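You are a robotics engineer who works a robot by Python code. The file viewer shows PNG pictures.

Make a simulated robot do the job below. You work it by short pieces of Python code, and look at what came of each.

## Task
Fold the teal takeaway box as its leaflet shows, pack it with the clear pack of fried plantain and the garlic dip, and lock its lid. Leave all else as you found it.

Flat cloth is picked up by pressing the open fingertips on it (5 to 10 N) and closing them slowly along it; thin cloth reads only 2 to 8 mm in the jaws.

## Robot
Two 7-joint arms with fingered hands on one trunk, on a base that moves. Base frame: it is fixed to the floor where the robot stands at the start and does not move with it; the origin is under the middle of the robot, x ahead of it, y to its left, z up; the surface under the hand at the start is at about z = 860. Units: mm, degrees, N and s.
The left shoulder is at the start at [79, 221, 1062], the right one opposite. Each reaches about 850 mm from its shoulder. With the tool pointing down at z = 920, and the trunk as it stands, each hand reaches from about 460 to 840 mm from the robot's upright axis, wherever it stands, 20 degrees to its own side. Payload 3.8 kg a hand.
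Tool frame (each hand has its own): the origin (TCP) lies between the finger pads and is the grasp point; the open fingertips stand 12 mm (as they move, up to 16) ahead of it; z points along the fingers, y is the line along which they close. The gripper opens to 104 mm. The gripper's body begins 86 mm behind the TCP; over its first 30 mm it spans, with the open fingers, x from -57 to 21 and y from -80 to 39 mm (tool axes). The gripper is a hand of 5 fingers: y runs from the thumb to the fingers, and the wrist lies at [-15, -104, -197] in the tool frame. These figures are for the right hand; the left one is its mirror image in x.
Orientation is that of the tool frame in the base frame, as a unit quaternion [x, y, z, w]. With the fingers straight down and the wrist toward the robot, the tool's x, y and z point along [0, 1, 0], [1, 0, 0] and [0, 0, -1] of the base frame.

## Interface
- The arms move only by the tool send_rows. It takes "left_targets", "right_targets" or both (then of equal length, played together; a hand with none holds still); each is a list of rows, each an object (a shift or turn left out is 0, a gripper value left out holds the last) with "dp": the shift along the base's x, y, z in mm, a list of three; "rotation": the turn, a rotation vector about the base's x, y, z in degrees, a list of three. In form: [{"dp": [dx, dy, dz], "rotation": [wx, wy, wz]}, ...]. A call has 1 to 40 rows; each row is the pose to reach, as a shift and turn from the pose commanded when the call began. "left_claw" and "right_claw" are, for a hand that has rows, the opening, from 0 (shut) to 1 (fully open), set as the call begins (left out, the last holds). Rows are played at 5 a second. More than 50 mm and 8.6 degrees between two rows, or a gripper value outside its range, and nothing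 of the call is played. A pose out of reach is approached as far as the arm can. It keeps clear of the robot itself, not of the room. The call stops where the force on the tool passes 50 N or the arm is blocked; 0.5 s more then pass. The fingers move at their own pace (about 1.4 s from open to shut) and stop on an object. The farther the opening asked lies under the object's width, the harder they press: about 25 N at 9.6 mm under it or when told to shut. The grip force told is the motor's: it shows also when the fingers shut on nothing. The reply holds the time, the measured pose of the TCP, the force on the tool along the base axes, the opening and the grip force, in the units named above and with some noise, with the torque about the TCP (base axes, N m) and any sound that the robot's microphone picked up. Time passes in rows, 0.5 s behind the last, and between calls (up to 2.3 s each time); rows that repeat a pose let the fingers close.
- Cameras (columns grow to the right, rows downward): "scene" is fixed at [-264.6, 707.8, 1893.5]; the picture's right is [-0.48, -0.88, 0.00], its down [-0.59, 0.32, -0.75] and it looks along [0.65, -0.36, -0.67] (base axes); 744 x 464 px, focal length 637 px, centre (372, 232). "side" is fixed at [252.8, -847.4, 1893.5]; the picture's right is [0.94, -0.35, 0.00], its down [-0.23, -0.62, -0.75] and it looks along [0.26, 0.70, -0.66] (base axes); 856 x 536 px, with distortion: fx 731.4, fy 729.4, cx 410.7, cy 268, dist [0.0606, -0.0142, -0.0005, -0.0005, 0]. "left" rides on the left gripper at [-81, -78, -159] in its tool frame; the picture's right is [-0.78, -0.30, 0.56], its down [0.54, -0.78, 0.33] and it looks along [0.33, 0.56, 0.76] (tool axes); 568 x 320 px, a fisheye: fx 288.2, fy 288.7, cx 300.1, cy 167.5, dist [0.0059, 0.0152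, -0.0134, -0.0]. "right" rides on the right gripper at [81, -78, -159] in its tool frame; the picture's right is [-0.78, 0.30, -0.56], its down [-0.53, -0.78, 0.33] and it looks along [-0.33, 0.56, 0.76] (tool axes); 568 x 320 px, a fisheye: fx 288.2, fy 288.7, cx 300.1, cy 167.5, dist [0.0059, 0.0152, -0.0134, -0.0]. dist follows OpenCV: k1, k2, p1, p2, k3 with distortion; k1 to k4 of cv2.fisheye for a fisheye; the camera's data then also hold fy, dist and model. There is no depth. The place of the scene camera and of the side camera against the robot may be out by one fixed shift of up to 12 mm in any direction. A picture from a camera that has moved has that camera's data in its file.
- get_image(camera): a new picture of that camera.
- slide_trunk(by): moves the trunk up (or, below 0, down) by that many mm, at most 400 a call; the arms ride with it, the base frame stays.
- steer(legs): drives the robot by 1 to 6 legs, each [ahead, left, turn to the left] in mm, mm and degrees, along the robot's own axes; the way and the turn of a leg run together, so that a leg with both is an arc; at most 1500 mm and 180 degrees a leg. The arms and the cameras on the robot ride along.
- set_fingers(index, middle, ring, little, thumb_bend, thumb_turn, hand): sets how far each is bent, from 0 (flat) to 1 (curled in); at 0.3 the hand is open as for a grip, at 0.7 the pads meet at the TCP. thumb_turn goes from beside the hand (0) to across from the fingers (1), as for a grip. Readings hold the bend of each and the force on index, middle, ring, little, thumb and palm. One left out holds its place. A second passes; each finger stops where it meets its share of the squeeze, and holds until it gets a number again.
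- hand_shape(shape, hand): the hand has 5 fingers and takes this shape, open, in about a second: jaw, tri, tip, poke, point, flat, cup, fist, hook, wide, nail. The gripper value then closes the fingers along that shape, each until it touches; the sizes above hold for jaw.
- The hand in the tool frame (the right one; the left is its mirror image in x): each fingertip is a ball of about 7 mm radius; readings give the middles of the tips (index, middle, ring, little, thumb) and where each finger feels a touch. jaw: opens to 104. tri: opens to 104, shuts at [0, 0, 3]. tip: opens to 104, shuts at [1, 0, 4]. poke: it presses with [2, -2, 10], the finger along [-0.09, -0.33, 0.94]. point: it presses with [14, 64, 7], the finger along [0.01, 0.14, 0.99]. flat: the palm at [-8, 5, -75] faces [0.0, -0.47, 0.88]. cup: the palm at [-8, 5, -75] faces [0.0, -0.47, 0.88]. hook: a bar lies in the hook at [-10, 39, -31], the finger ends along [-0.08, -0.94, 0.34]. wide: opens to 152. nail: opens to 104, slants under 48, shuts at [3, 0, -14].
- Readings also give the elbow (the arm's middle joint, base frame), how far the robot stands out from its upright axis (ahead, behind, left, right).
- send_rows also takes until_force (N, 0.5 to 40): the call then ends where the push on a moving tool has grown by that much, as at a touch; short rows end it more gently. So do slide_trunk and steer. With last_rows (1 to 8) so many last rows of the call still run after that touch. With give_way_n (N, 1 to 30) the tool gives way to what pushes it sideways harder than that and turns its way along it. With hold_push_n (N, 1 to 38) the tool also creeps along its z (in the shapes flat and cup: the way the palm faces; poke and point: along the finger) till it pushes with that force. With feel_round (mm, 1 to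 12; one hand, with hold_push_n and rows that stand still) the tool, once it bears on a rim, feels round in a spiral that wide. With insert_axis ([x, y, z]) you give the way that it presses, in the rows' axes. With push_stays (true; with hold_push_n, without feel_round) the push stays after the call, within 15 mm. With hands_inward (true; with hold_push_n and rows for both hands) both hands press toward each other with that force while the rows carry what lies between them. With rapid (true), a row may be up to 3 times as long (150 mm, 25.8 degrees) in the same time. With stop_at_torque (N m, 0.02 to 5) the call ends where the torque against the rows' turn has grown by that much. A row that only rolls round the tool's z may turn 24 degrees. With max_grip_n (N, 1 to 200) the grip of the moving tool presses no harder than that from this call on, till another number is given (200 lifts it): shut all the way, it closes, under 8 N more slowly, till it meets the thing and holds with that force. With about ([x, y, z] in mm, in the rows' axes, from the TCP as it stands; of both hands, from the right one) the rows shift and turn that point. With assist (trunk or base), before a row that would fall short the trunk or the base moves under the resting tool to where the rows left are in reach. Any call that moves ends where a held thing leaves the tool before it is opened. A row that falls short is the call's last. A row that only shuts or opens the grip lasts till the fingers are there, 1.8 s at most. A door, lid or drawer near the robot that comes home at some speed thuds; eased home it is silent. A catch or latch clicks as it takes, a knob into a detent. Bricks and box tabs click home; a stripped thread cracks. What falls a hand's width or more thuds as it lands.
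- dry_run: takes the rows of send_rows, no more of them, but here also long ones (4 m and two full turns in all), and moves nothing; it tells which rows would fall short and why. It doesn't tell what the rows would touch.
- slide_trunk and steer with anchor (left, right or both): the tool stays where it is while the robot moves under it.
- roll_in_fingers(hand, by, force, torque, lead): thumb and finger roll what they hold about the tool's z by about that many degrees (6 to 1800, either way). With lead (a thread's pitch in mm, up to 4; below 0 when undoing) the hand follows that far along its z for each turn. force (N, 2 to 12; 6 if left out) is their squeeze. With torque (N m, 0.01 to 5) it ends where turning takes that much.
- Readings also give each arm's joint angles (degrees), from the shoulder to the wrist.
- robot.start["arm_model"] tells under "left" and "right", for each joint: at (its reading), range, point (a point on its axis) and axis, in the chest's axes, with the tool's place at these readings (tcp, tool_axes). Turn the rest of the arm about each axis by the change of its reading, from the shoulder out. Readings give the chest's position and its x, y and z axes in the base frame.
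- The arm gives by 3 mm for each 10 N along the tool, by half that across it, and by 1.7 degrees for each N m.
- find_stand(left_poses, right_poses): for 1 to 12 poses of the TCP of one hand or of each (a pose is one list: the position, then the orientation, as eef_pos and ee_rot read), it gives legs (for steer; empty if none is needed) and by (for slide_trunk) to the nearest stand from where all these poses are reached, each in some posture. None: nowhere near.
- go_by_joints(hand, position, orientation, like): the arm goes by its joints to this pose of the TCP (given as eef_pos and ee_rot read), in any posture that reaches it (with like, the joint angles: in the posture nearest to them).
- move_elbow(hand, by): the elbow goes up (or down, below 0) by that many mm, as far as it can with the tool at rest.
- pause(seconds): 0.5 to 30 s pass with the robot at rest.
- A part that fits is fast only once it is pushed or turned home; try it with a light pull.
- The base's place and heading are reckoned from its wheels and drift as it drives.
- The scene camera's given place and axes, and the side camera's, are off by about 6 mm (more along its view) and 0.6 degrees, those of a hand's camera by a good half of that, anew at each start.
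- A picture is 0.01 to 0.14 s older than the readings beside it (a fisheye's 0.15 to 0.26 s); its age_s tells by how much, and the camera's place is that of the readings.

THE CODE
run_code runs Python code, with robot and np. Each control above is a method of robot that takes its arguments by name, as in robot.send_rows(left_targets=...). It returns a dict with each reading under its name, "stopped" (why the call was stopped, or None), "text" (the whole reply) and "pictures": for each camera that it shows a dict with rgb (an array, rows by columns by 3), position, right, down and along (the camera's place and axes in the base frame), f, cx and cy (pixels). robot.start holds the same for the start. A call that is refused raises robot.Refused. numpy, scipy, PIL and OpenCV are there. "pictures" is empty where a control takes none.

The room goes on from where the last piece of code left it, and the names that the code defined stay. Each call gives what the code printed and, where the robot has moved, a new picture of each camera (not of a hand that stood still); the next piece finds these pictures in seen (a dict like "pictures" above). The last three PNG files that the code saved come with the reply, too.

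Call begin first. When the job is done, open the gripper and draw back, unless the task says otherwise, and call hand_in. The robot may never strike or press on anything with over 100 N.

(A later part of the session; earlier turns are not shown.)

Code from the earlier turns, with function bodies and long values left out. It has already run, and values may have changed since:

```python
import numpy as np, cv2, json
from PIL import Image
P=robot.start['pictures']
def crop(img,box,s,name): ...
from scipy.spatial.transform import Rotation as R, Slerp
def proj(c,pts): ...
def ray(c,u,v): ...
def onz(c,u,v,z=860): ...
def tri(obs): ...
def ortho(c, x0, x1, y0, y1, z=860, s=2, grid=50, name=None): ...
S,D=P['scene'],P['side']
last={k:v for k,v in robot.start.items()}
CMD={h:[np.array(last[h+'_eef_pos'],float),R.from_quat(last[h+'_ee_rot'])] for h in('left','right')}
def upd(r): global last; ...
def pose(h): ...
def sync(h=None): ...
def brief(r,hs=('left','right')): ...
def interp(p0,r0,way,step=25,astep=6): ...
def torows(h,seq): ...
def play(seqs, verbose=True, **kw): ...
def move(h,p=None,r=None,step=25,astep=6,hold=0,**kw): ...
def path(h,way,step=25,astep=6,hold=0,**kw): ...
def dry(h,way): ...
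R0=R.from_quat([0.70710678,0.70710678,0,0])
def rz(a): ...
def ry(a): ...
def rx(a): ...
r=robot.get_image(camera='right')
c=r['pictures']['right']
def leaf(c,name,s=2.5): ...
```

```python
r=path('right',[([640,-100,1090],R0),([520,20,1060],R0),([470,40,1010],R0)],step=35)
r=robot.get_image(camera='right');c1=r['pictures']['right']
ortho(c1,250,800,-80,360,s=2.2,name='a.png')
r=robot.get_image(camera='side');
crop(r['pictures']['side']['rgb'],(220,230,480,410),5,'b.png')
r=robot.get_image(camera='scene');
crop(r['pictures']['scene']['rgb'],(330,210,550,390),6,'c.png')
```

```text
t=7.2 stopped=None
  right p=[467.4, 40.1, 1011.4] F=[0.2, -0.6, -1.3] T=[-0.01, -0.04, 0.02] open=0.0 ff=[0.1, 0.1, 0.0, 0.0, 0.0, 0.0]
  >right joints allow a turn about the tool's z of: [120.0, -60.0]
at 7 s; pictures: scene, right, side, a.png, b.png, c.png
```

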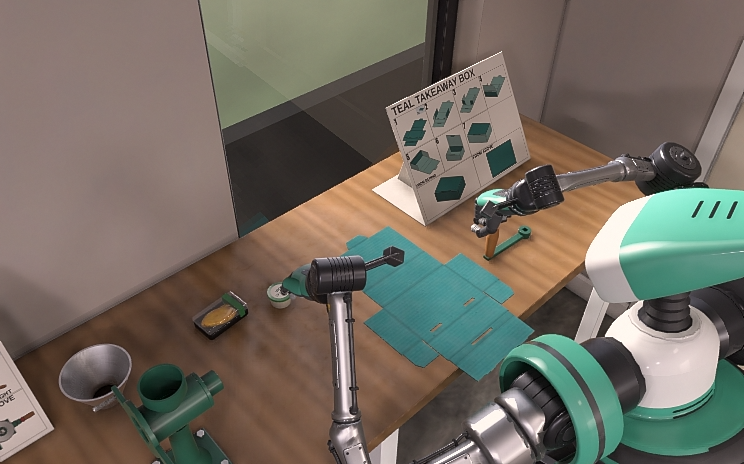

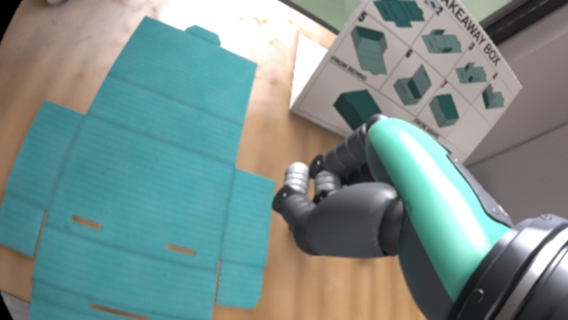

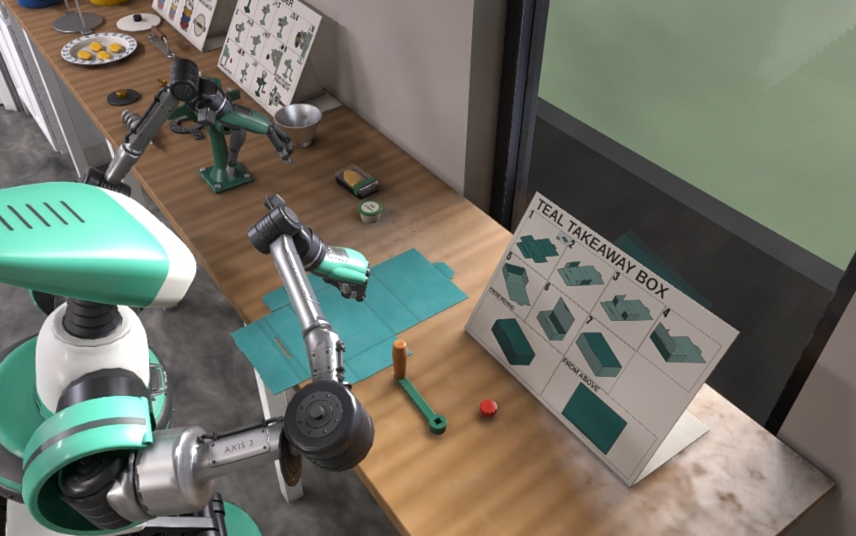

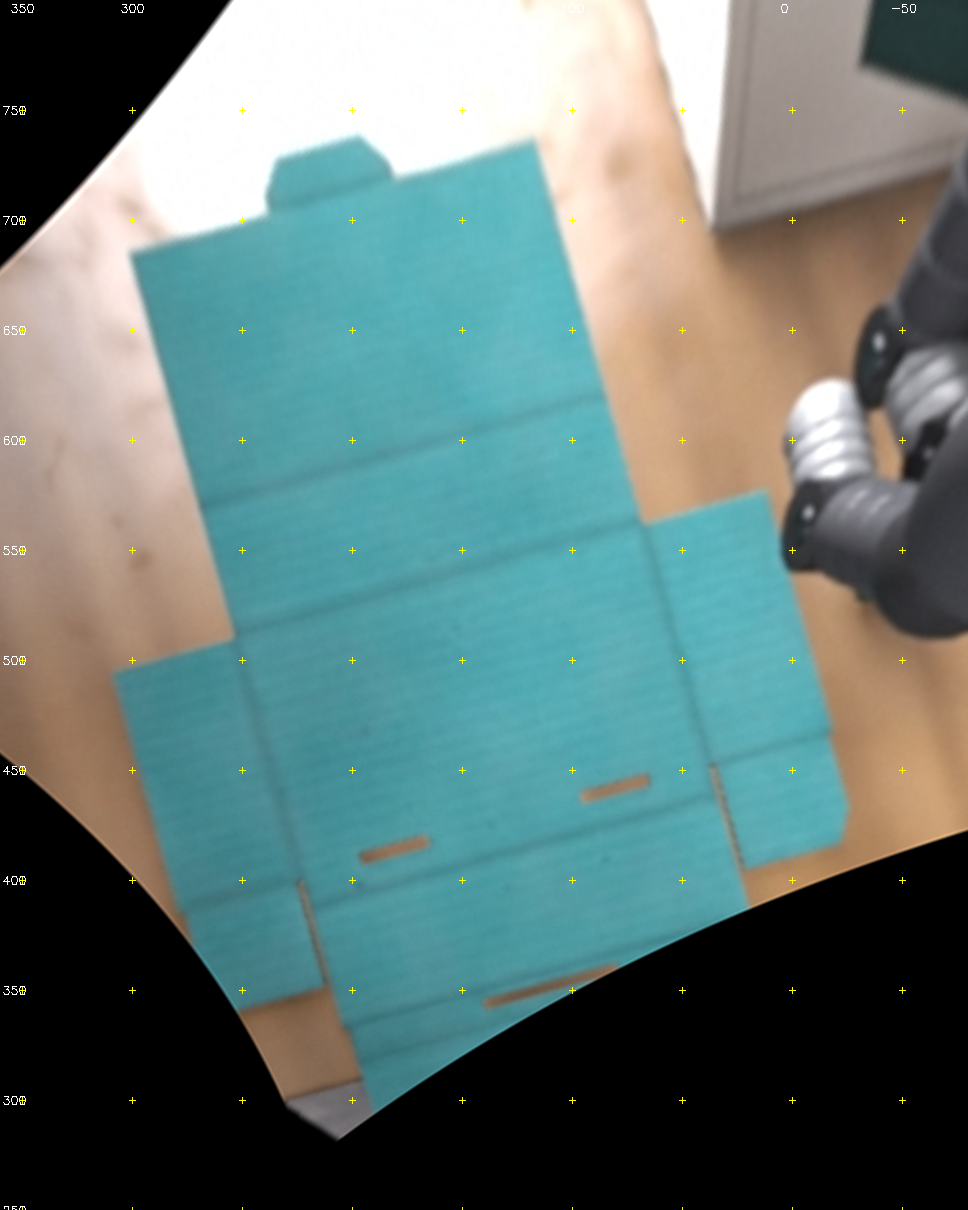

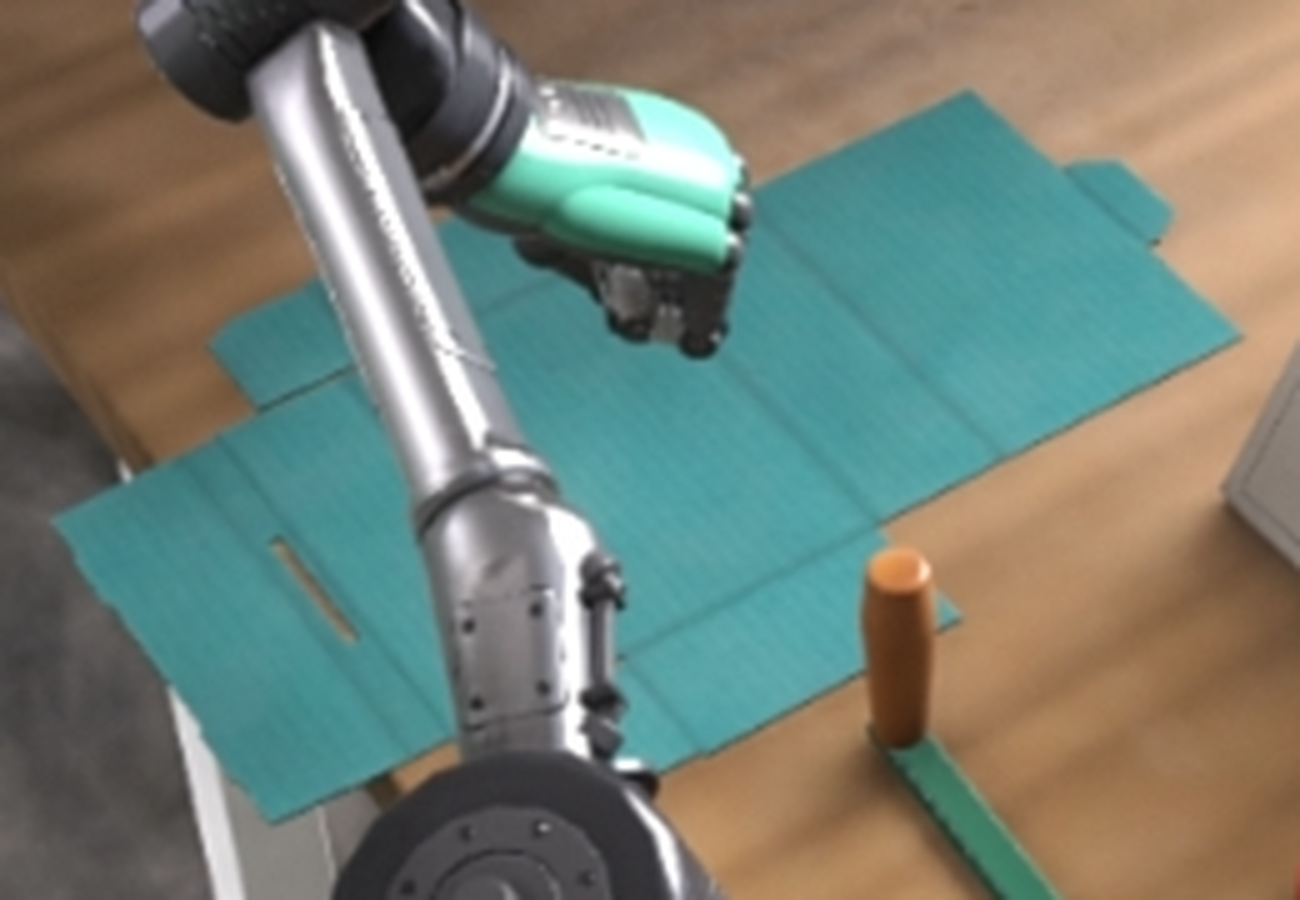

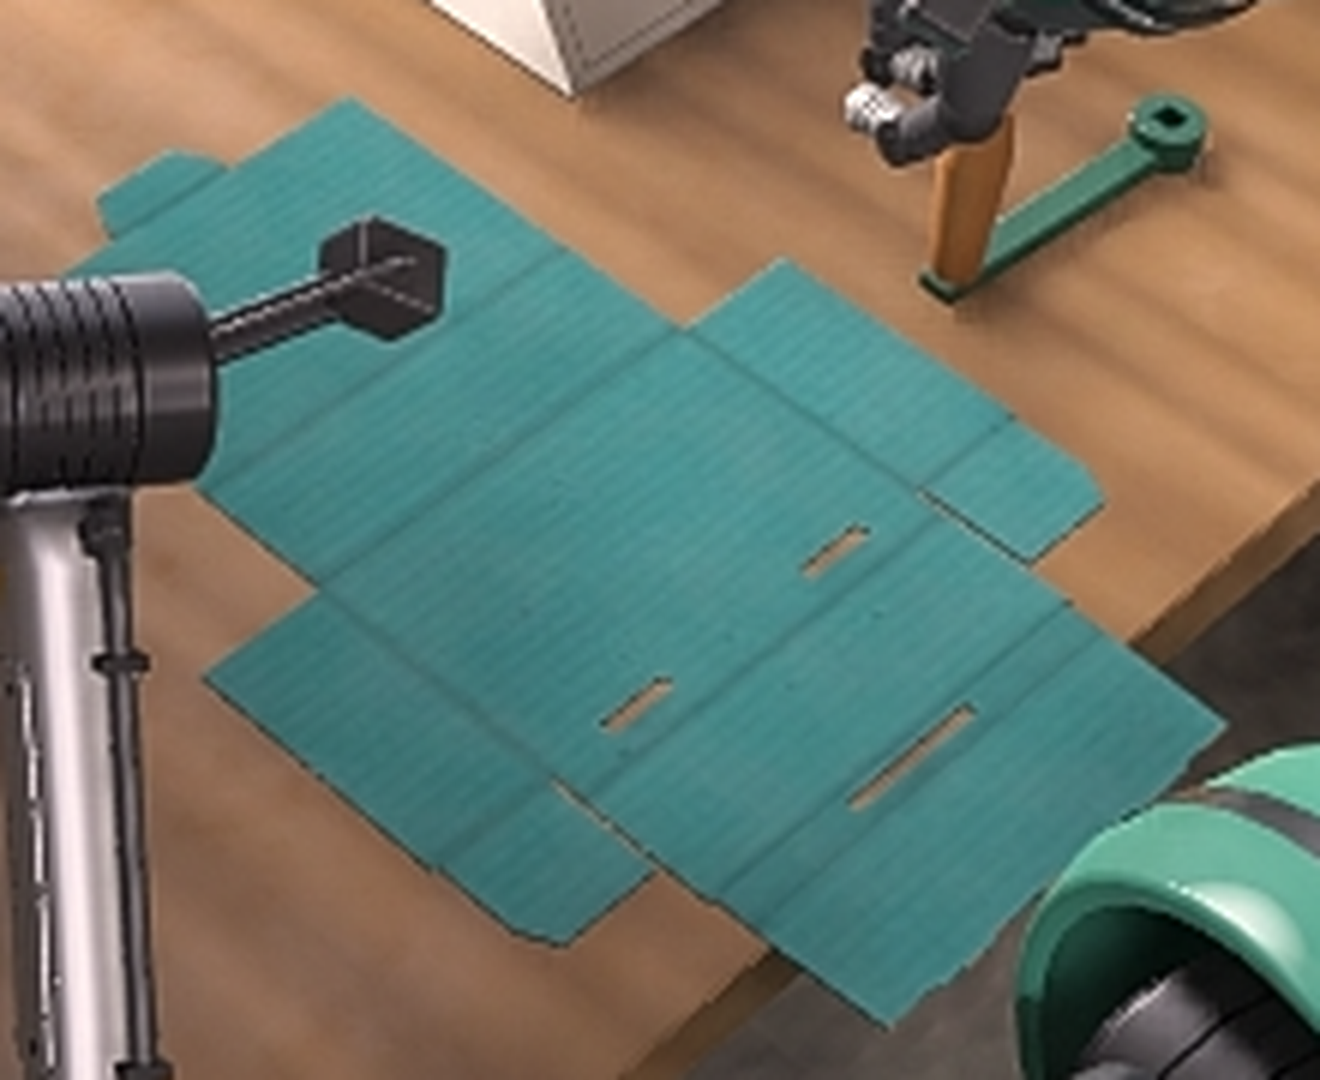

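```python
r=move('right',[500,20,1040],R0)
def hold(h,n=3,**kw): return play({h:[tuple(CMD[h])]*n},**kw)
r=upd(robot.hand_shape(shape='nail',hand='right'))
print(r['text'])
ims=[]
for cl in (0.45,0.3,0.15,0.0):
    r=hold('right',5,right_claw=cl,verbose=False)
    print(cl,r['right_opening'],r['right_bend'],r['right_fingertips'])
    ims.append(robot.get_image(camera='right')['pictures']['right']['rgb'][90:290,220:440])
Image.fromarray(np.vstack([np.hstack(ims[:2]),np.hstack(ims[2:])])).resize((1320,1200),Image.LANCZOS).save('a.png')
```

```text
t=8.0 stopped=None
  right p=[498.8, 21.1, 1041.7] F=[0.8, -0.6, 0.0] T=[0.02, 0.0, 0.0] open=0.0 ff=[0.0, 0.0, 0.0, 0.1, 0.0, 0.0]
  >right joints allow a turn about the tool's z of: [100.0, -60.0]
time: 8.9
left_eef_pos: [404.5, 438.0, 1057.4]
left_ee_rot: [0.707, 0.707, 0.0, 0.0]
left_contact_force: [-0.3, -0.1, -0.2]
left_torque: [0.0, -0.01, -0.03]
left_opening: 103.7
left_grip_force: 0.1
left_shape: jaw
left_bend: [0.3, 0.3, 0.3, 0.3, 0.3, 0.97]
left_finger forces: [0.0, 0.1, 0.0, 0.1, 0.1, 0.1]
left_fingertips: [[-5.6, 57.7, 2.6], [10.5, 59.0, 4.4], [27.8, 59.9, 0.0], [43.7, 56.8, -19.2], [0.1, -59.0, 1.8]]
left_joint angles: [6.0, 75.0, 55.0, 117.5, 84.7, -102.8, 15.3]
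left_elbow: [89.4, 507.6, 1009.1]
right_eef_pos: [499.1, 21.1, 1040.4]
right_ee_rot: [0.707, 0.707, 0.0, -0.001]
right_contact_force: [0.2, 0.5, 0.2]
right_torque: [0.0, -0.05, -0.04]
right_opening: 95.9
right_grip_force: 0.0
right_shape: nail
right_bend: [0.34, 0.93, 0.97, 0.98, 0.33, 0.96]
right_finger forces: [0.1, 0.1, 0.1, 0.1, 0.1, 0.0]
right_fingertips: [[3.1, 52.3, 4.6], [-8.7, -3.9, -48.6], [-24.1, -8.5, -58.8], [-35.3, -9.2, -64.1], [3.3, -56.0, 3.0]]
right_joint angles: [119.1, 22.4, -75.8, 104.7, -108.3, 100.0, -101.9]
right_elbow: [347.3, -305.6, 1142.6]
trunk travel left (down, up): [-155.0, 302.0]
robot x, y, heading: [4.2, -4.0, -0.0]
stands out: [561.0, 316.0, 573.0, 368.0]
chest position: [40.7, 0.3, 1072.0]
chest axes: [[0.9703, 0.0, -0.2421], [0.0, 1.0, -0.0001], [0.2421, 0.0001, 0.9703]]
0.45 46.1 [0.61, 0.93, 0.95, 0.96, 0.39, 1.0] [[1.7, 29.3, -13.8], [-9.2, -4.4, -47.1], [-24.9, -7.1, -54.8], [-37.3, -8.7, -61.8], [0.3, -30.5, -13.9]]
0.3 32.0 [0.7, 0.93, 0.95, 0.96, 0.5, 1.0] [[2.0, 22.5, -14.3], [-9.2, -4.4, -47.1], [-24.9, -7.1, -54.8], [-37.1, -8.2, -61.6], [2.1, -23.5, -15.3]]
0.15 17.0 [0.73, 0.93, 0.95, 0.96, 0.5, 1.0] [[3.6, 15.3, -14.1], [-9.2, -4.4, -47.1], [-25.0, -6.7, -55.7], [-37.1, -8.2, -61.6], [1.8, -15.9, -14.8]]
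0.0 0.1 [0.77, 0.98, 1.0, 1.0, 0.51, 1.0] [[4.2, 3.4, -14.4], [-8.8, -4.9, -54.6], [-25.6, -6.9, -63.7], [-36.0, -7.4, -67.8], [2.9, -7.6, -15.1]]
at 17 s; pictures: scene, right, side, a.png
```

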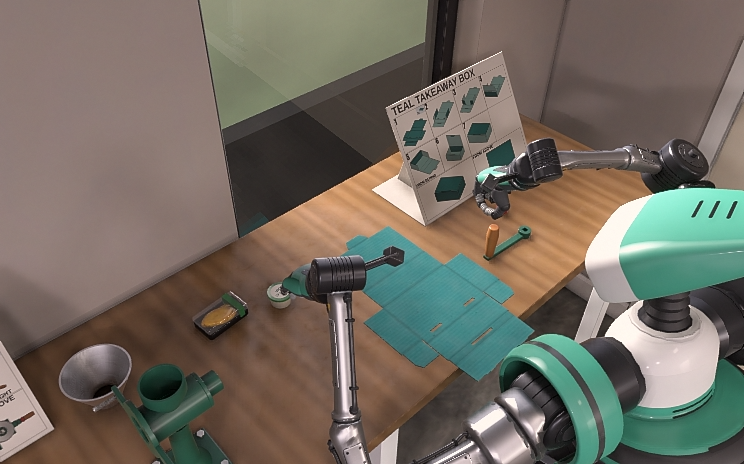

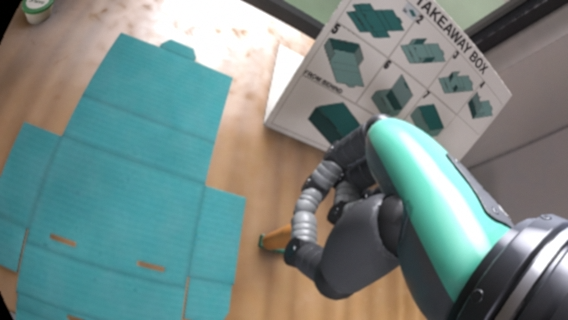

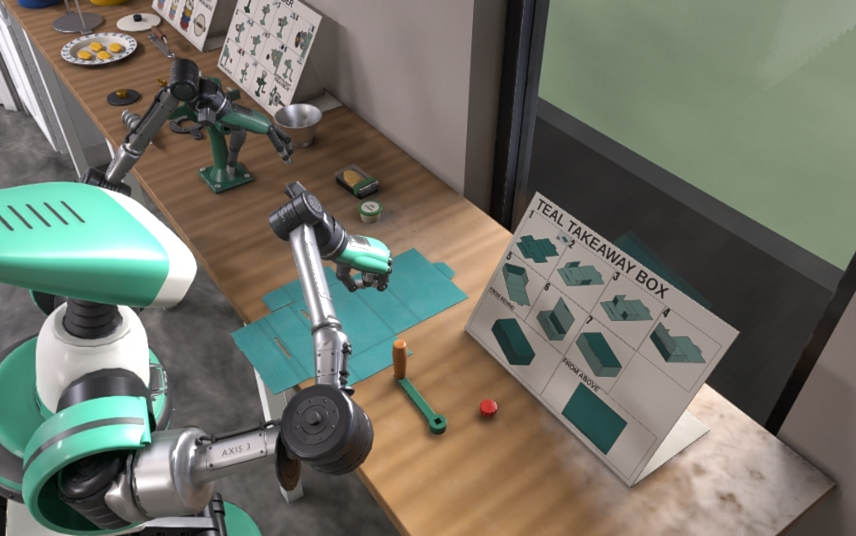

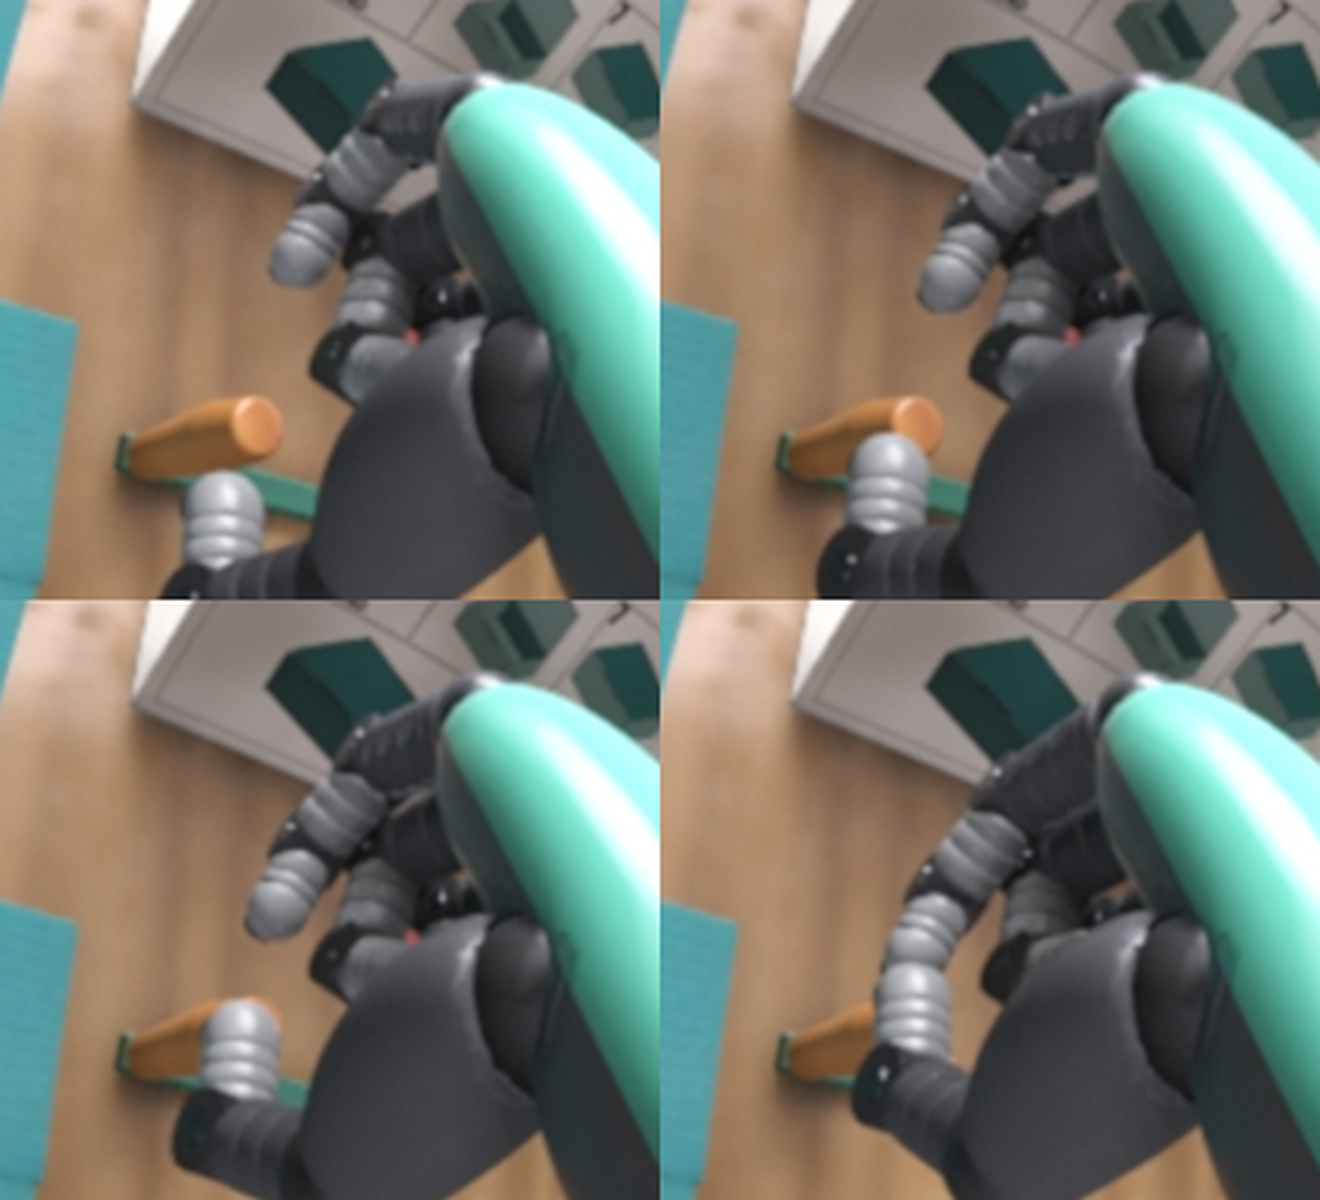

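```python
SH={}
for sh in ('point','poke','flat','hook','wide','tri','jaw'):
    r=upd(robot.hand_shape(shape=sh,hand='right'))
    SH[sh]=r['right_fingertips']
    print(sh,r['right_opening'],r['right_bend'],r['right_fingertips'])
FT={}
for b in (0,0.15,0.3,0.4,0.5,0.6,0.7,0.85,1.0):
    r=upd(robot.set_fingers(hand='right',index=b,middle=b,ring=b,little=b,thumb_bend=0.0,thumb_turn=0.0 if b>0.01 else 0.0))
    FT[b]=r['right_fingertips']
    print(b,r['right_bend'],r['right_fingertips'])
r=upd(robot.set_fingers(hand='right',index=0,middle=0,ring=0,little=0))
for tt in (0,0.5,1.0):
    for tb in (0,0.3,0.5,0.7,1.0):
        r=upd(robot.set_fingers(hand='right',thumb_bend=tb,thumb_turn=tt))
        print('thumb',tb,tt,r['right_bend'][4:],r['right_fingertips'][4])
r=upd(robot.hand_shape(shape='point',hand='right'))
```

```text
point 0.1 [0.28, 0.98, 0.97, 0.96, 0.97, 0.59] [[14.8, 64.3, -1.2], [-8.8, -6.8, -55.1], [-24.9, -11.4, -56.7], [-36.5, -10.8, -62.6], [18.5, 33.9, -28.7]]
poke 0.1 [0.7, 0.92, 0.92, 0.92, 1.0, 0.96] [[2.2, 4.6, 3.4], [-8.8, -3.0, -45.5], [-25.6, -7.0, -50.0], [-39.2, -7.4, -56.4], [10.2, 1.0, -38.6]]
flat 0.1 [0.04, 0.05, 0.09, 0.13, 0.34, 0.14] [[11.5, 90.8, -17.5], [-12.2, 99.6, -11.3], [-31.5, 87.4, -14.9], [-56.2, 68.3, -29.3], [43.8, 55.2, -46.7]]
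hook 40.3 [0.56, 0.5, 0.53, 0.61, 0.76, 0.12] [[8.2, 35.0, -13.7], [-9.8, 39.3, -9.0], [-27.7, 36.0, -13.7], [-47.6, 26.8, -28.7], [48.5, 48.8, -41.7]]
wide 127.6 [0.15, 0.19, 0.18, 0.06, 0.0, 0.79] [[6.0, 80.9, -14.1], [-10.8, 77.8, -11.2], [-28.4, 76.6, -13.3], [-45.8, 73.0, -31.6], [6.9, -76.3, -9.0]]
tri 102.6 [0.31, 0.29, 0.92, 0.92, 0.3, 0.97] [[8.8, 57.0, 4.2], [-8.8, 61.1, 3.4], [-25.1, -5.8, -50.6], [-35.8, -7.2, -55.2], [1.3, -60.1, 1.0]]
jaw 102.1 [0.31, 0.3, 0.37, 0.4, 0.3, 0.97] [[5.6, 57.7, 2.8], [-11.2, 60.1, 3.7], [-28.3, 50.3, 2.2], [-42.1, 47.0, -13.7], [1.6, -59.2, 2.6]]
0 [0.15, 0.06, 0.01, 0.07, 0.02, 0.66] [[10.5, 78.9, -8.4], [-11.2, 98.7, -13.5], [-32.7, 96.4, -22.0], [-51.3, 72.1, -30.2], [48.0, -78.2, -15.0]]
0.15 [0.14, 0.15, 0.15, 0.14, 0.06, 0.3] [[9.2, 80.2, -7.7], [-10.8, 84.6, -3.5], [-30.9, 80.9, -8.5], [-48.8, 67.5, -26.9], [91.4, -64.3, -48.9]]
0.3 [0.32, 0.3, 0.3, 0.3, 0.0, 0.04] [[5.2, 54.6, 3.7], [-11.1, 60.0, 4.4], [-27.2, 58.9, -0.1], [-44.3, 55.9, -18.8], [107.1, -46.6, -88.9]]
0.4 [0.3, 0.4, 0.4, 0.39, 0.0, 0.04] [[7.1, 57.6, 2.5], [-11.1, 45.8, 4.4], [-26.8, 45.5, -0.3], [-43.3, 48.2, -14.5], [107.1, -46.6, -88.9]]
0.5 [0.37, 0.5, 0.5, 0.41, 0.0, 0.04] [[7.1, 48.1, 5.3], [-11.2, 32.5, 4.7], [-27.3, 34.2, 0.0], [-45.5, 45.1, -12.6], [107.1, -46.6, -88.9]]
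0.6 [0.6, 0.6, 0.6, 0.47, 0.0, 0.04] [[5.7, 20.4, 3.8], [-10.9, 20.6, 3.3], [-27.3, 20.0, 0.3], [-44.8, 36.8, -11.1], [107.1, -46.6, -88.9]]
0.7 [0.7, 0.69, 0.7, 0.62, 0.0, 0.04] [[6.0, 7.2, 4.4], [-11.0, 8.0, 3.5], [-27.5, 7.0, 0.2], [-41.7, 18.1, -10.5], [107.1, -46.6, -88.9]]
0.85 [0.77, 0.81, 0.81, 0.75, 0.0, 0.04] [[4.5, -7.3, -7.3], [-9.4, -12.4, -17.0], [-24.0, -13.9, -20.2], [-40.3, -2.8, -17.2], [107.1, -46.6, -88.9]]
1.0 [0.85, 0.92, 0.92, 0.84, 0.0, 0.04] [[3.9, -17.4, -24.2], [-9.9, -17.7, -43.4], [-23.1, -21.8, -45.7], [-32.2, -18.2, -33.0], [107.1, -46.6, -88.9]]
thumb 0 0 [0.0, 0.04] [107.1, -46.6, -88.9]
thumb 0.3 0 [0.29, 0.01] [107.9, -27.8, -80.3]
thumb 0.5 0 [0.39, 0.07] [104.1, -11.5, -73.0]
thumb 0.7 0 [0.33, 0.12] [94.1, 14.4, -65.6]
thumb 1.0 0 [0.93, 0.23] [60.9, 41.0, -52.7]
thumb 0 0.5 [0.15, 0.44] [74.5, -66.5, -29.1]
thumb 0.3 0.5 [0.3, 0.5] [72.1, -56.3, -21.5]
thumb 0.5 0.5 [0.32, 0.56] [70.1, -46.3, -17.7]
thumb 0.7 0.5 [0.32, 0.51] [62.7, -18.3, -9.5]
thumb 1.0 0.5 [0.95, 0.24] [39.2, 32.1, -30.7]
thumb 0 1.0 [0.12, 0.46] [68.3, -67.5, -25.6]
thumb 0.3 1.0 [0.3, 0.88] [13.1, -60.5, 2.0]
thumb 0.5 1.0 [0.32, 1.0] [-3.5, -50.0, 3.7]
thumb 0.7 1.0 [0.32, 1.0] [-1.4, -16.0, 6.1]
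thumb 1.0 1.0 [0.32, 0.92] [4.1, 12.0, -0.9]
at 60 s; pictures: scene, side
```

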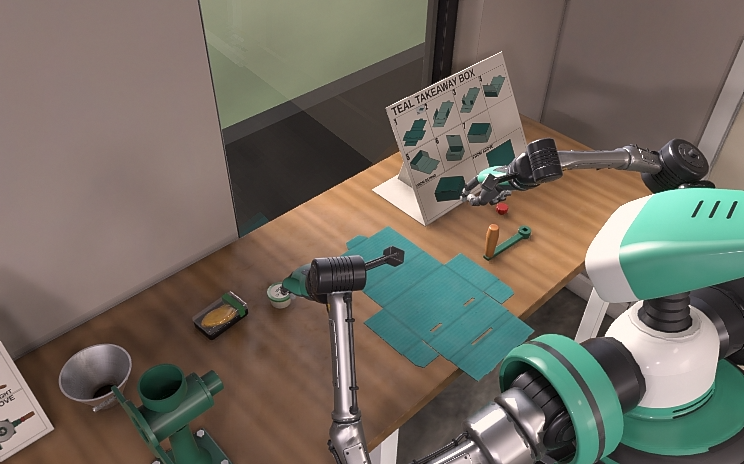

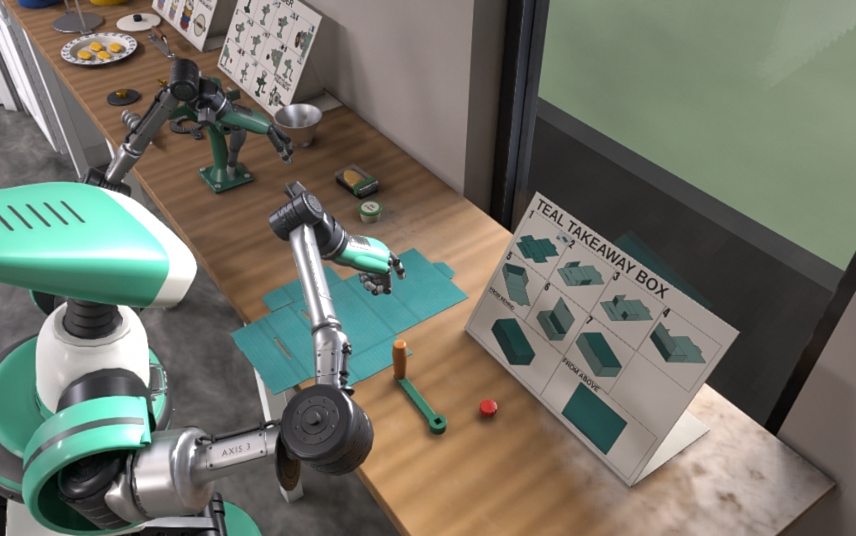

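```python
ortho(seen['side'],-1200,1200,-1000,1400,z=0,s=0.45,grid=200,name='a.png')
ortho(seen['scene'],-1200,1200,-1000,1400,z=0,s=0.45,grid=200,name='b.png');
```

```text
at 60 s; pictures: a.png, b.png
```

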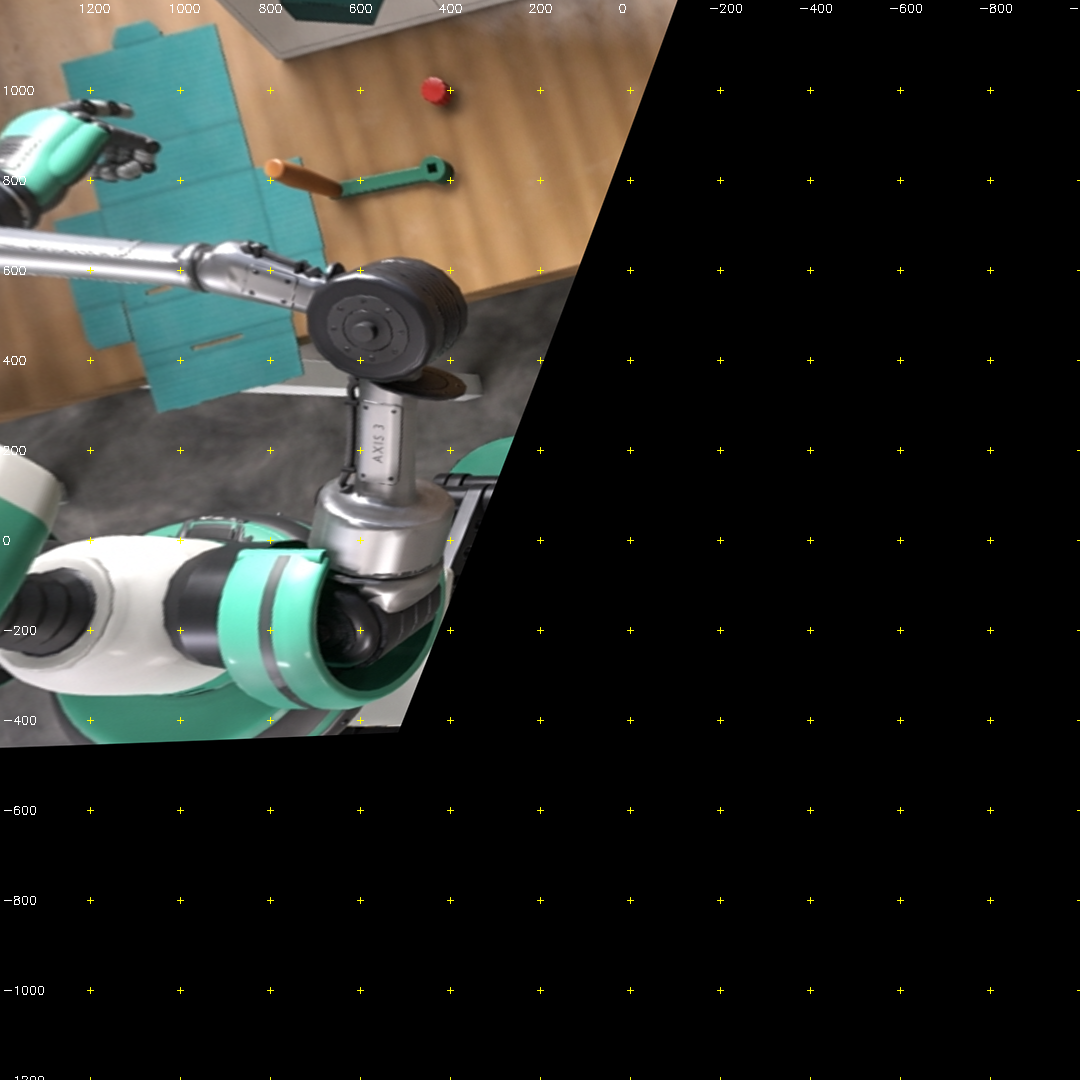

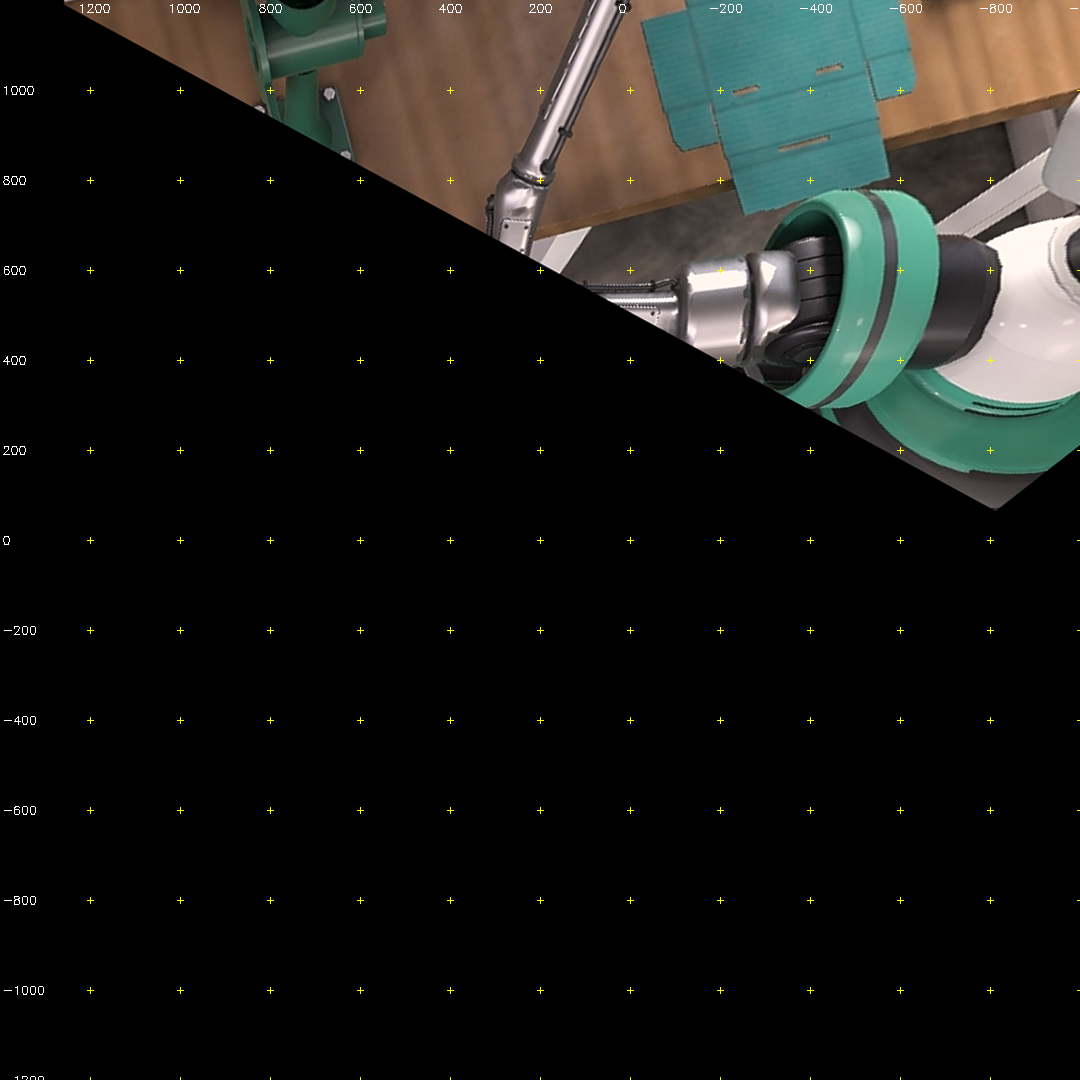

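```python
AM=robot.start['arm_model']
def chest(r=None):
    r=r or last
    return np.array(r['chest position'],float),np.array(r['chest axes'],float).T
def fk(h,q,ch=None,full=False):
    m=AM[h];Rm=np.eye(3);t=np.zeros(3);pts=[];axs=[]
    for i in range(7):
        a=np.array(m['axis'][i]);a=a/np.linalg.norm(a);p=np.array(m['point'][i])
        pts.append(Rm@p+t);axs.append(Rm@a)
        Ri=R.from_rotvec(a*np.radians(q[i]-m['at'][i])).as_matrix()
        t=Rm@(p-Ri@p)+t;Rm=Rm@Ri
    cp,cR=ch or chest()
    p=cR@(Rm@np.array(m['tcp'])+t)+cp;Rt=cR@Rm@np.array(m['tool_axes']).T
    if full: return p,Rt,np.array(pts)@cR.T+cp,np.array(axs)@cR.T
    return p,Rt
def ik(h,p,r,q0=None,ch=None,it=80,pull=0.05):
    q=np.array(q0 if q0 is not None else last[h+'_joint angles'],float)
    rg=np.array(AM[h]['range']);mid=rg.mean(1);hw=(rg[:,1]-rg[:,0])/2
    Rt=r.as_matrix()
    for k in range(it):
        pp,RR,pts,axs=fk(h,q,ch,True)
        e=np.r_[np.array(p)-pp,200*R.from_matrix(Rt@RR.T).as_rotvec()]
        J=np.vstack([np.cross(axs,pp-pts).T,200*axs.T])
        Ji=J.T@np.linalg.inv(J@J.T+25*np.eye(6))
        x=(q-mid)/hw
        g=-pull*x**3*(1 if k<it-10 else 0)
        dq=Ji@e+(np.eye(7)-np.linalg.pinv(J)@J)@g
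        dq*=min(1,0.3/max(1e-9,np.abs(dq).max()))
        q=np.clip(q+np.degrees(dq),rg[:,0]+2,rg[:,1]-2)
    pp,RR,pts,axs=fk(h,q,ch,True)
    return q,np.linalg.norm(pp-p),np.degrees(R.from_matrix(Rt@RR.T).magnitude()),pts
for h in('left','right'):
    p,Rt,pts,_=fk(h,last[h+'_joint angles'],full=True);print(p,last[h+'_eef_pos'],pts[3],last[h+'_elbow'],pts[5])
dry('right',[([500,-100,1100],R0),([400,-400,1100],rz(-45)*R0),([150,-550,1100],rz(-110)*R0)]);
```

```text
[ 404.1  438.  1057.8] [404.4, 438.0, 1057.4] [  88.8  509.7 1008.6] [89.4, 507.6, 1009.1] [ 299.7  453.2 1255.1]
[ 499.    21.1 1040.4] [499.0, 21.1, 1040.5] [ 348.5 -305.7 1142.8] [347.3, -305.6, 1142.6] [ 394.8    6.2 1237.8]
right hand would fall short: row 3 (row 3: joint 1, 6 at its end (1 is at the shoulder); short by 293.0 mm and 65.0 degrees; another posture of the arm reaches the last pose; with assist the robot looks for a place from which the rows are in reach)
right fingertips at the last pose, as now bent (base frame): [[141.0, -614.0, 1101.0], [142.0, -540.0, 1155.0], [129.0, -532.0, 1161.0], [118.0, -528.0, 1162.0], [155.0, -587.0, 1128.0]]
at 60 s; pictures: scene, side
```

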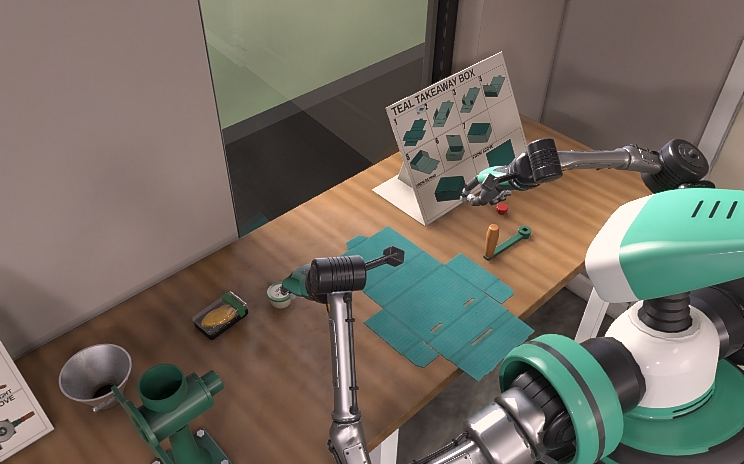

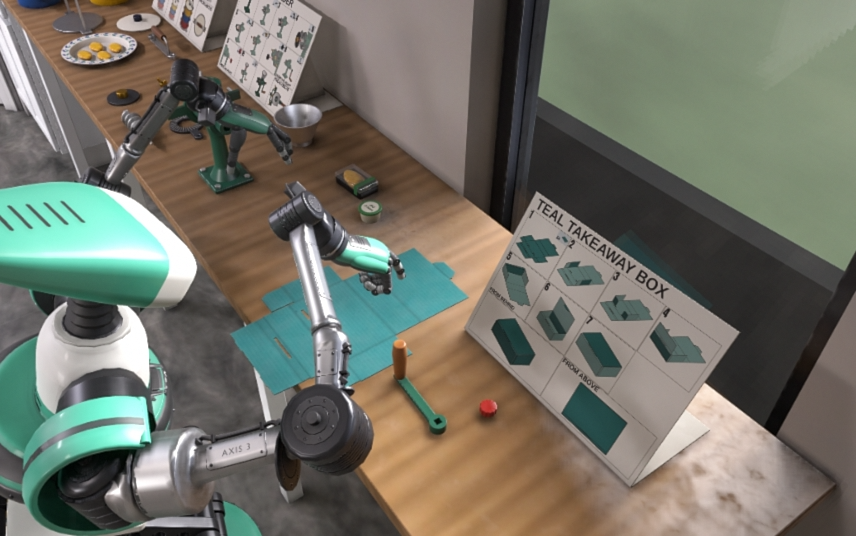

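```python
r=upd(robot.slide_trunk(by=150));sync();brief(r);print(r['chest position'],r['chest axes'],r['left_joint angles'],r['right_joint angles'])
p=CMD['left'][0]
for a in (60,90,120):
    dry('left',[([330,520,1230],rz(a/2)*R0),([200,620,1230],rz(a)*R0)])
```

```text
t=62.0 stopped=None
  left p=[404.5, 439.5, 1205.0] F=[0.0, 0.1, 0.7] T=[0.0, 0.01, 0.02] open=103.7 ff=[0.0, 0.0, 0.0, 0.1, 0.0, 0.0]
  right p=[500.2, 20.6, 1190.6] F=[-0.6, -1.1, 0.0] T=[0.03, -0.02, -0.03] open=0.0 ff=[0.1, 0.0, 0.0, 0.1, 0.1, 0.1]
[-11.6, -0.1, 1233.4] [[0.9981, 0.0, -0.0623], [0.0, 1.0, -0.0002], [0.0623, 0.0002, 0.9981]] [19.1, 73.9, 26.5, 111.9, 77.6, -99.5, 14.2] [110.2, 21.5, -83.0, 96.3, -108.8, 91.3, -106.7]
every row is in reach
left fingertips at the last pose, as now bent (base frame): [[233.0, 666.0, 1230.0], [219.0, 676.0, 1229.0], [205.0, 685.0, 1233.0], [190.0, 690.0, 1252.0], [170.0, 568.0, 1231.0]]
left hand would fall short: row 2 (row 2: joint 1, 6 at its end (1 is at the shoulder); short by 73.0 mm and 20.0 degrees; another posture of the arm reaches the last pose; with assist the robot looks for a place from which the rows are in reach)
left fingertips at the last pose, as now bent (base frame): [[205.0, 677.0, 1230.0], [188.0, 678.0, 1229.0], [171.0, 679.0, 1233.0], [156.0, 676.0, 1252.0], [199.0, 560.0, 1231.0]]
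left hand would fall short: row 2 (row 2: joint 1, 6 at its end (1 is at the shoulder); short by 155.0 mm and 56.0 degrees; another posture of the arm reaches the last pose; with assist the robot looks for a place from which the rows are in reach)
left fingertips at the last pose, as now bent (base frame): [[175.0, 672.0, 1230.0], [160.0, 664.0, 1229.0], [145.0, 657.0, 1233.0], [134.0, 647.0, 1252.0], [229.0, 568.0, 1231.0]]
at 62 s; pictures: scene, right, left, side
```

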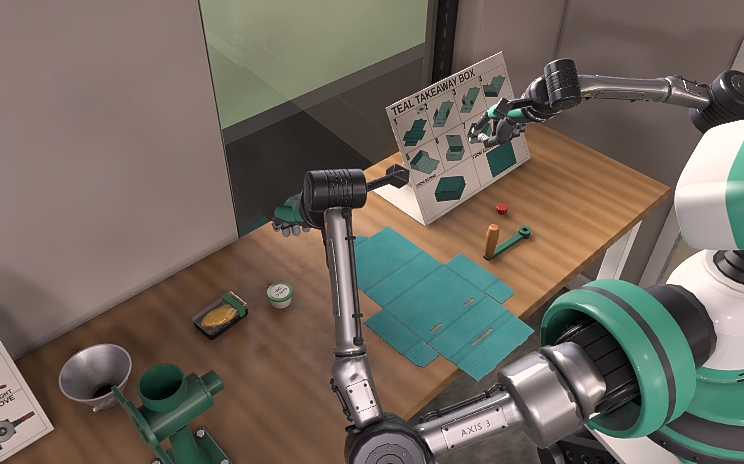

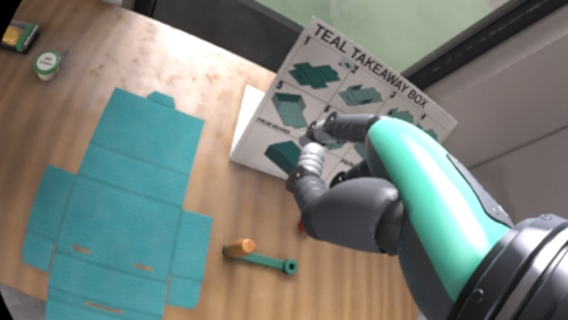

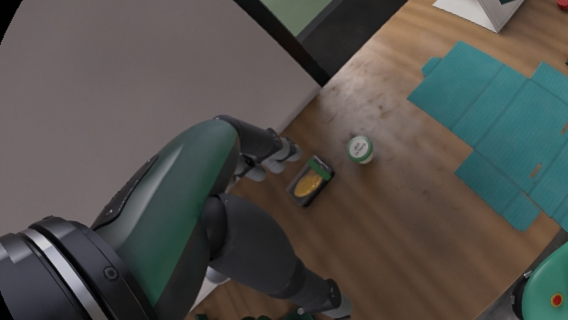

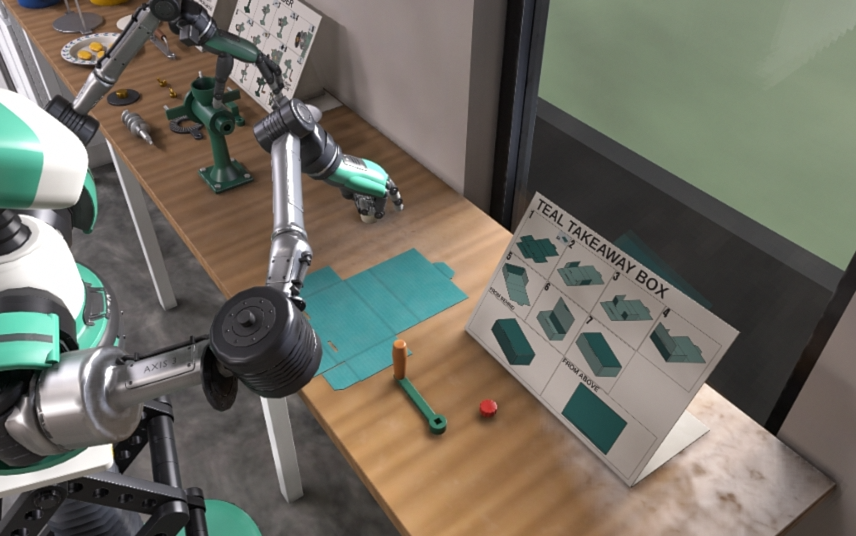

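```python
VIEWS=[]
def snap(cam):
    c=robot.get_image(camera=cam)['pictures'][cam];c['name']=cam;return c
def tips(h):
    p,r=pose(h);return r.apply(np.array(last[h+'_fingertips']))+p
def still(h,n=2): return hold(h,n,verbose=False)
for nm in('scene','side'):
    c=dict(P[nm]);c['name']=nm;VIEWS.append(c);VIEWS.append(snap(nm))
for p,r in (([470,30,1040],rz(15)*R0),([470,60,1000],rz(15)*ry(15)*R0),([560,130,1010],rz(60)*R0),([620,60,1000],rz(15)*R0),([560,-30,1030],rz(30)*rx(15)*R0)):
    d=dry('right',[(p,r)])
    if 'every row' in d['text']:
        move('right',p,r,step=35,hold=2);VIEWS.append(snap('right'))
move('right',[560,-150,1120],rz(15)*R0,step=35)
Image.fromarray(np.vstack([v['rgb'] for v in VIEWS[4:]])).save('a.png')
```

```text
every row is in reach
right fingertips at the last pose, as now bent (base frame): [[526.0, 59.0, 1040.0], [465.0, 18.0, 1098.0], [467.0, 3.0, 1103.0], [469.0, -9.0, 1106.0], [494.0, 55.0, 1067.0]]
t=64.0 stopped=None
  right p=[469.6, 30.1, 1040.2] F=[-0.6, -0.7, 0.0] T=[0.03, 0.02, 0.0] open=0.0 ff=[0.0, 0.1, 0.1, 0.0, 0.0, 0.1]
  >left_mean force: [-0.03, 0.12, 0.15]
  >right_mean force: [0.13, 0.05, -0.39]
  >right joints allow a turn about the tool's z of: [310.0, -40.0]
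every row is in reach
right fingertips at the last pose, as now bent (base frame): [[524.0, 89.0, 984.0], [480.0, 52.0, 1058.0], [483.0, 37.0, 1063.0], [486.0, 26.0, 1066.0], [500.0, 87.0, 1018.0]]
t=65.6 stopped=None
  right p=[469.0, 60.2, 1000.9] F=[0.5, -0.5, -0.3] T=[0.0, 0.0, 0.0] open=0.0 ff=[0.1, 0.0, 0.0, 0.1, 0.0, 0.1]
  >left_mean force: [0.32, -0.38, 0.21]
  >right_mean force: [0.06, 0.22, -0.03]
  >right joints allow a turn about the tool's z of: [90.0, -40.0]
right hand would fall short: row 1 (row 1: joint 7 at its end (1 is at the shoulder); short by 13.0 mm and 5.0 degrees; another posture of the arm reaches the last pose; with assist the robot looks for a place from which the rows are in reach)
right fingertips at the last pose, as now bent (base frame): [[578.0, 191.0, 1010.0], [564.0, 118.0, 1068.0], [576.0, 109.0, 1073.0], [586.0, 102.0, 1076.0], [559.0, 165.0, 1037.0]]
every row is in reach
right fingertips at the last pose, as now bent (base frame): [[676.0, 89.0, 1000.0], [615.0, 48.0, 1058.0], [617.0, 33.0, 1063.0], [619.0, 21.0, 1066.0], [644.0, 85.0, 1027.0]]
t=67.1 stopped=None
  right p=[619.5, 59.6, 1000.6] F=[-0.8, 0.0, -0.3] T=[0.0, -0.02, -0.01] open=0.0 ff=[0.1, 0.0, 0.0, 0.0, 0.0, 0.0]
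  >left_mean force: [-0.44, -0.21, -0.63]
  >right_mean force: [0.58, -0.07, 0.13]
  >right joints allow a turn about the tool's z of: [60.0, -20.0]
every row is in reach
right fingertips at the last pose, as now bent (base frame): [[607.0, 13.0, 1034.0], [565.0, -55.0, 1083.0], [571.0, -70.0, 1084.0], [577.0, -81.0, 1084.0], [581.0, -6.0, 1061.0]]
t=69.2 stopped=None
  right p=[559.4, -30.3, 1028.5] F=[-0.3, 0.6, -0.6] T=[0.0, 0.01, 0.0] open=0.0 ff=[0.0, 0.0, 0.1, 0.0, 0.0, 0.0]
  >left_mean force: [0.13, -0.14, -0.02]
  >right_mean force: [-0.24, -0.02, 0.11]
  >right joints allow a turn about the tool's z of: [130.0, -10.0]
t=70.7 stopped=None
  right p=[558.7, -149.6, 1119.1] F=[0.5, 0.3, 0.0] T=[-0.02, 0.04, -0.03] open=0.0 ff=[0.0, 0.0, 0.0, 0.1, 0.1, 0.0]
  >right joints allow a turn about the tool's z of: [140.0, -20.0]
at 71 s; pictures: scene, right, side, a.png
```

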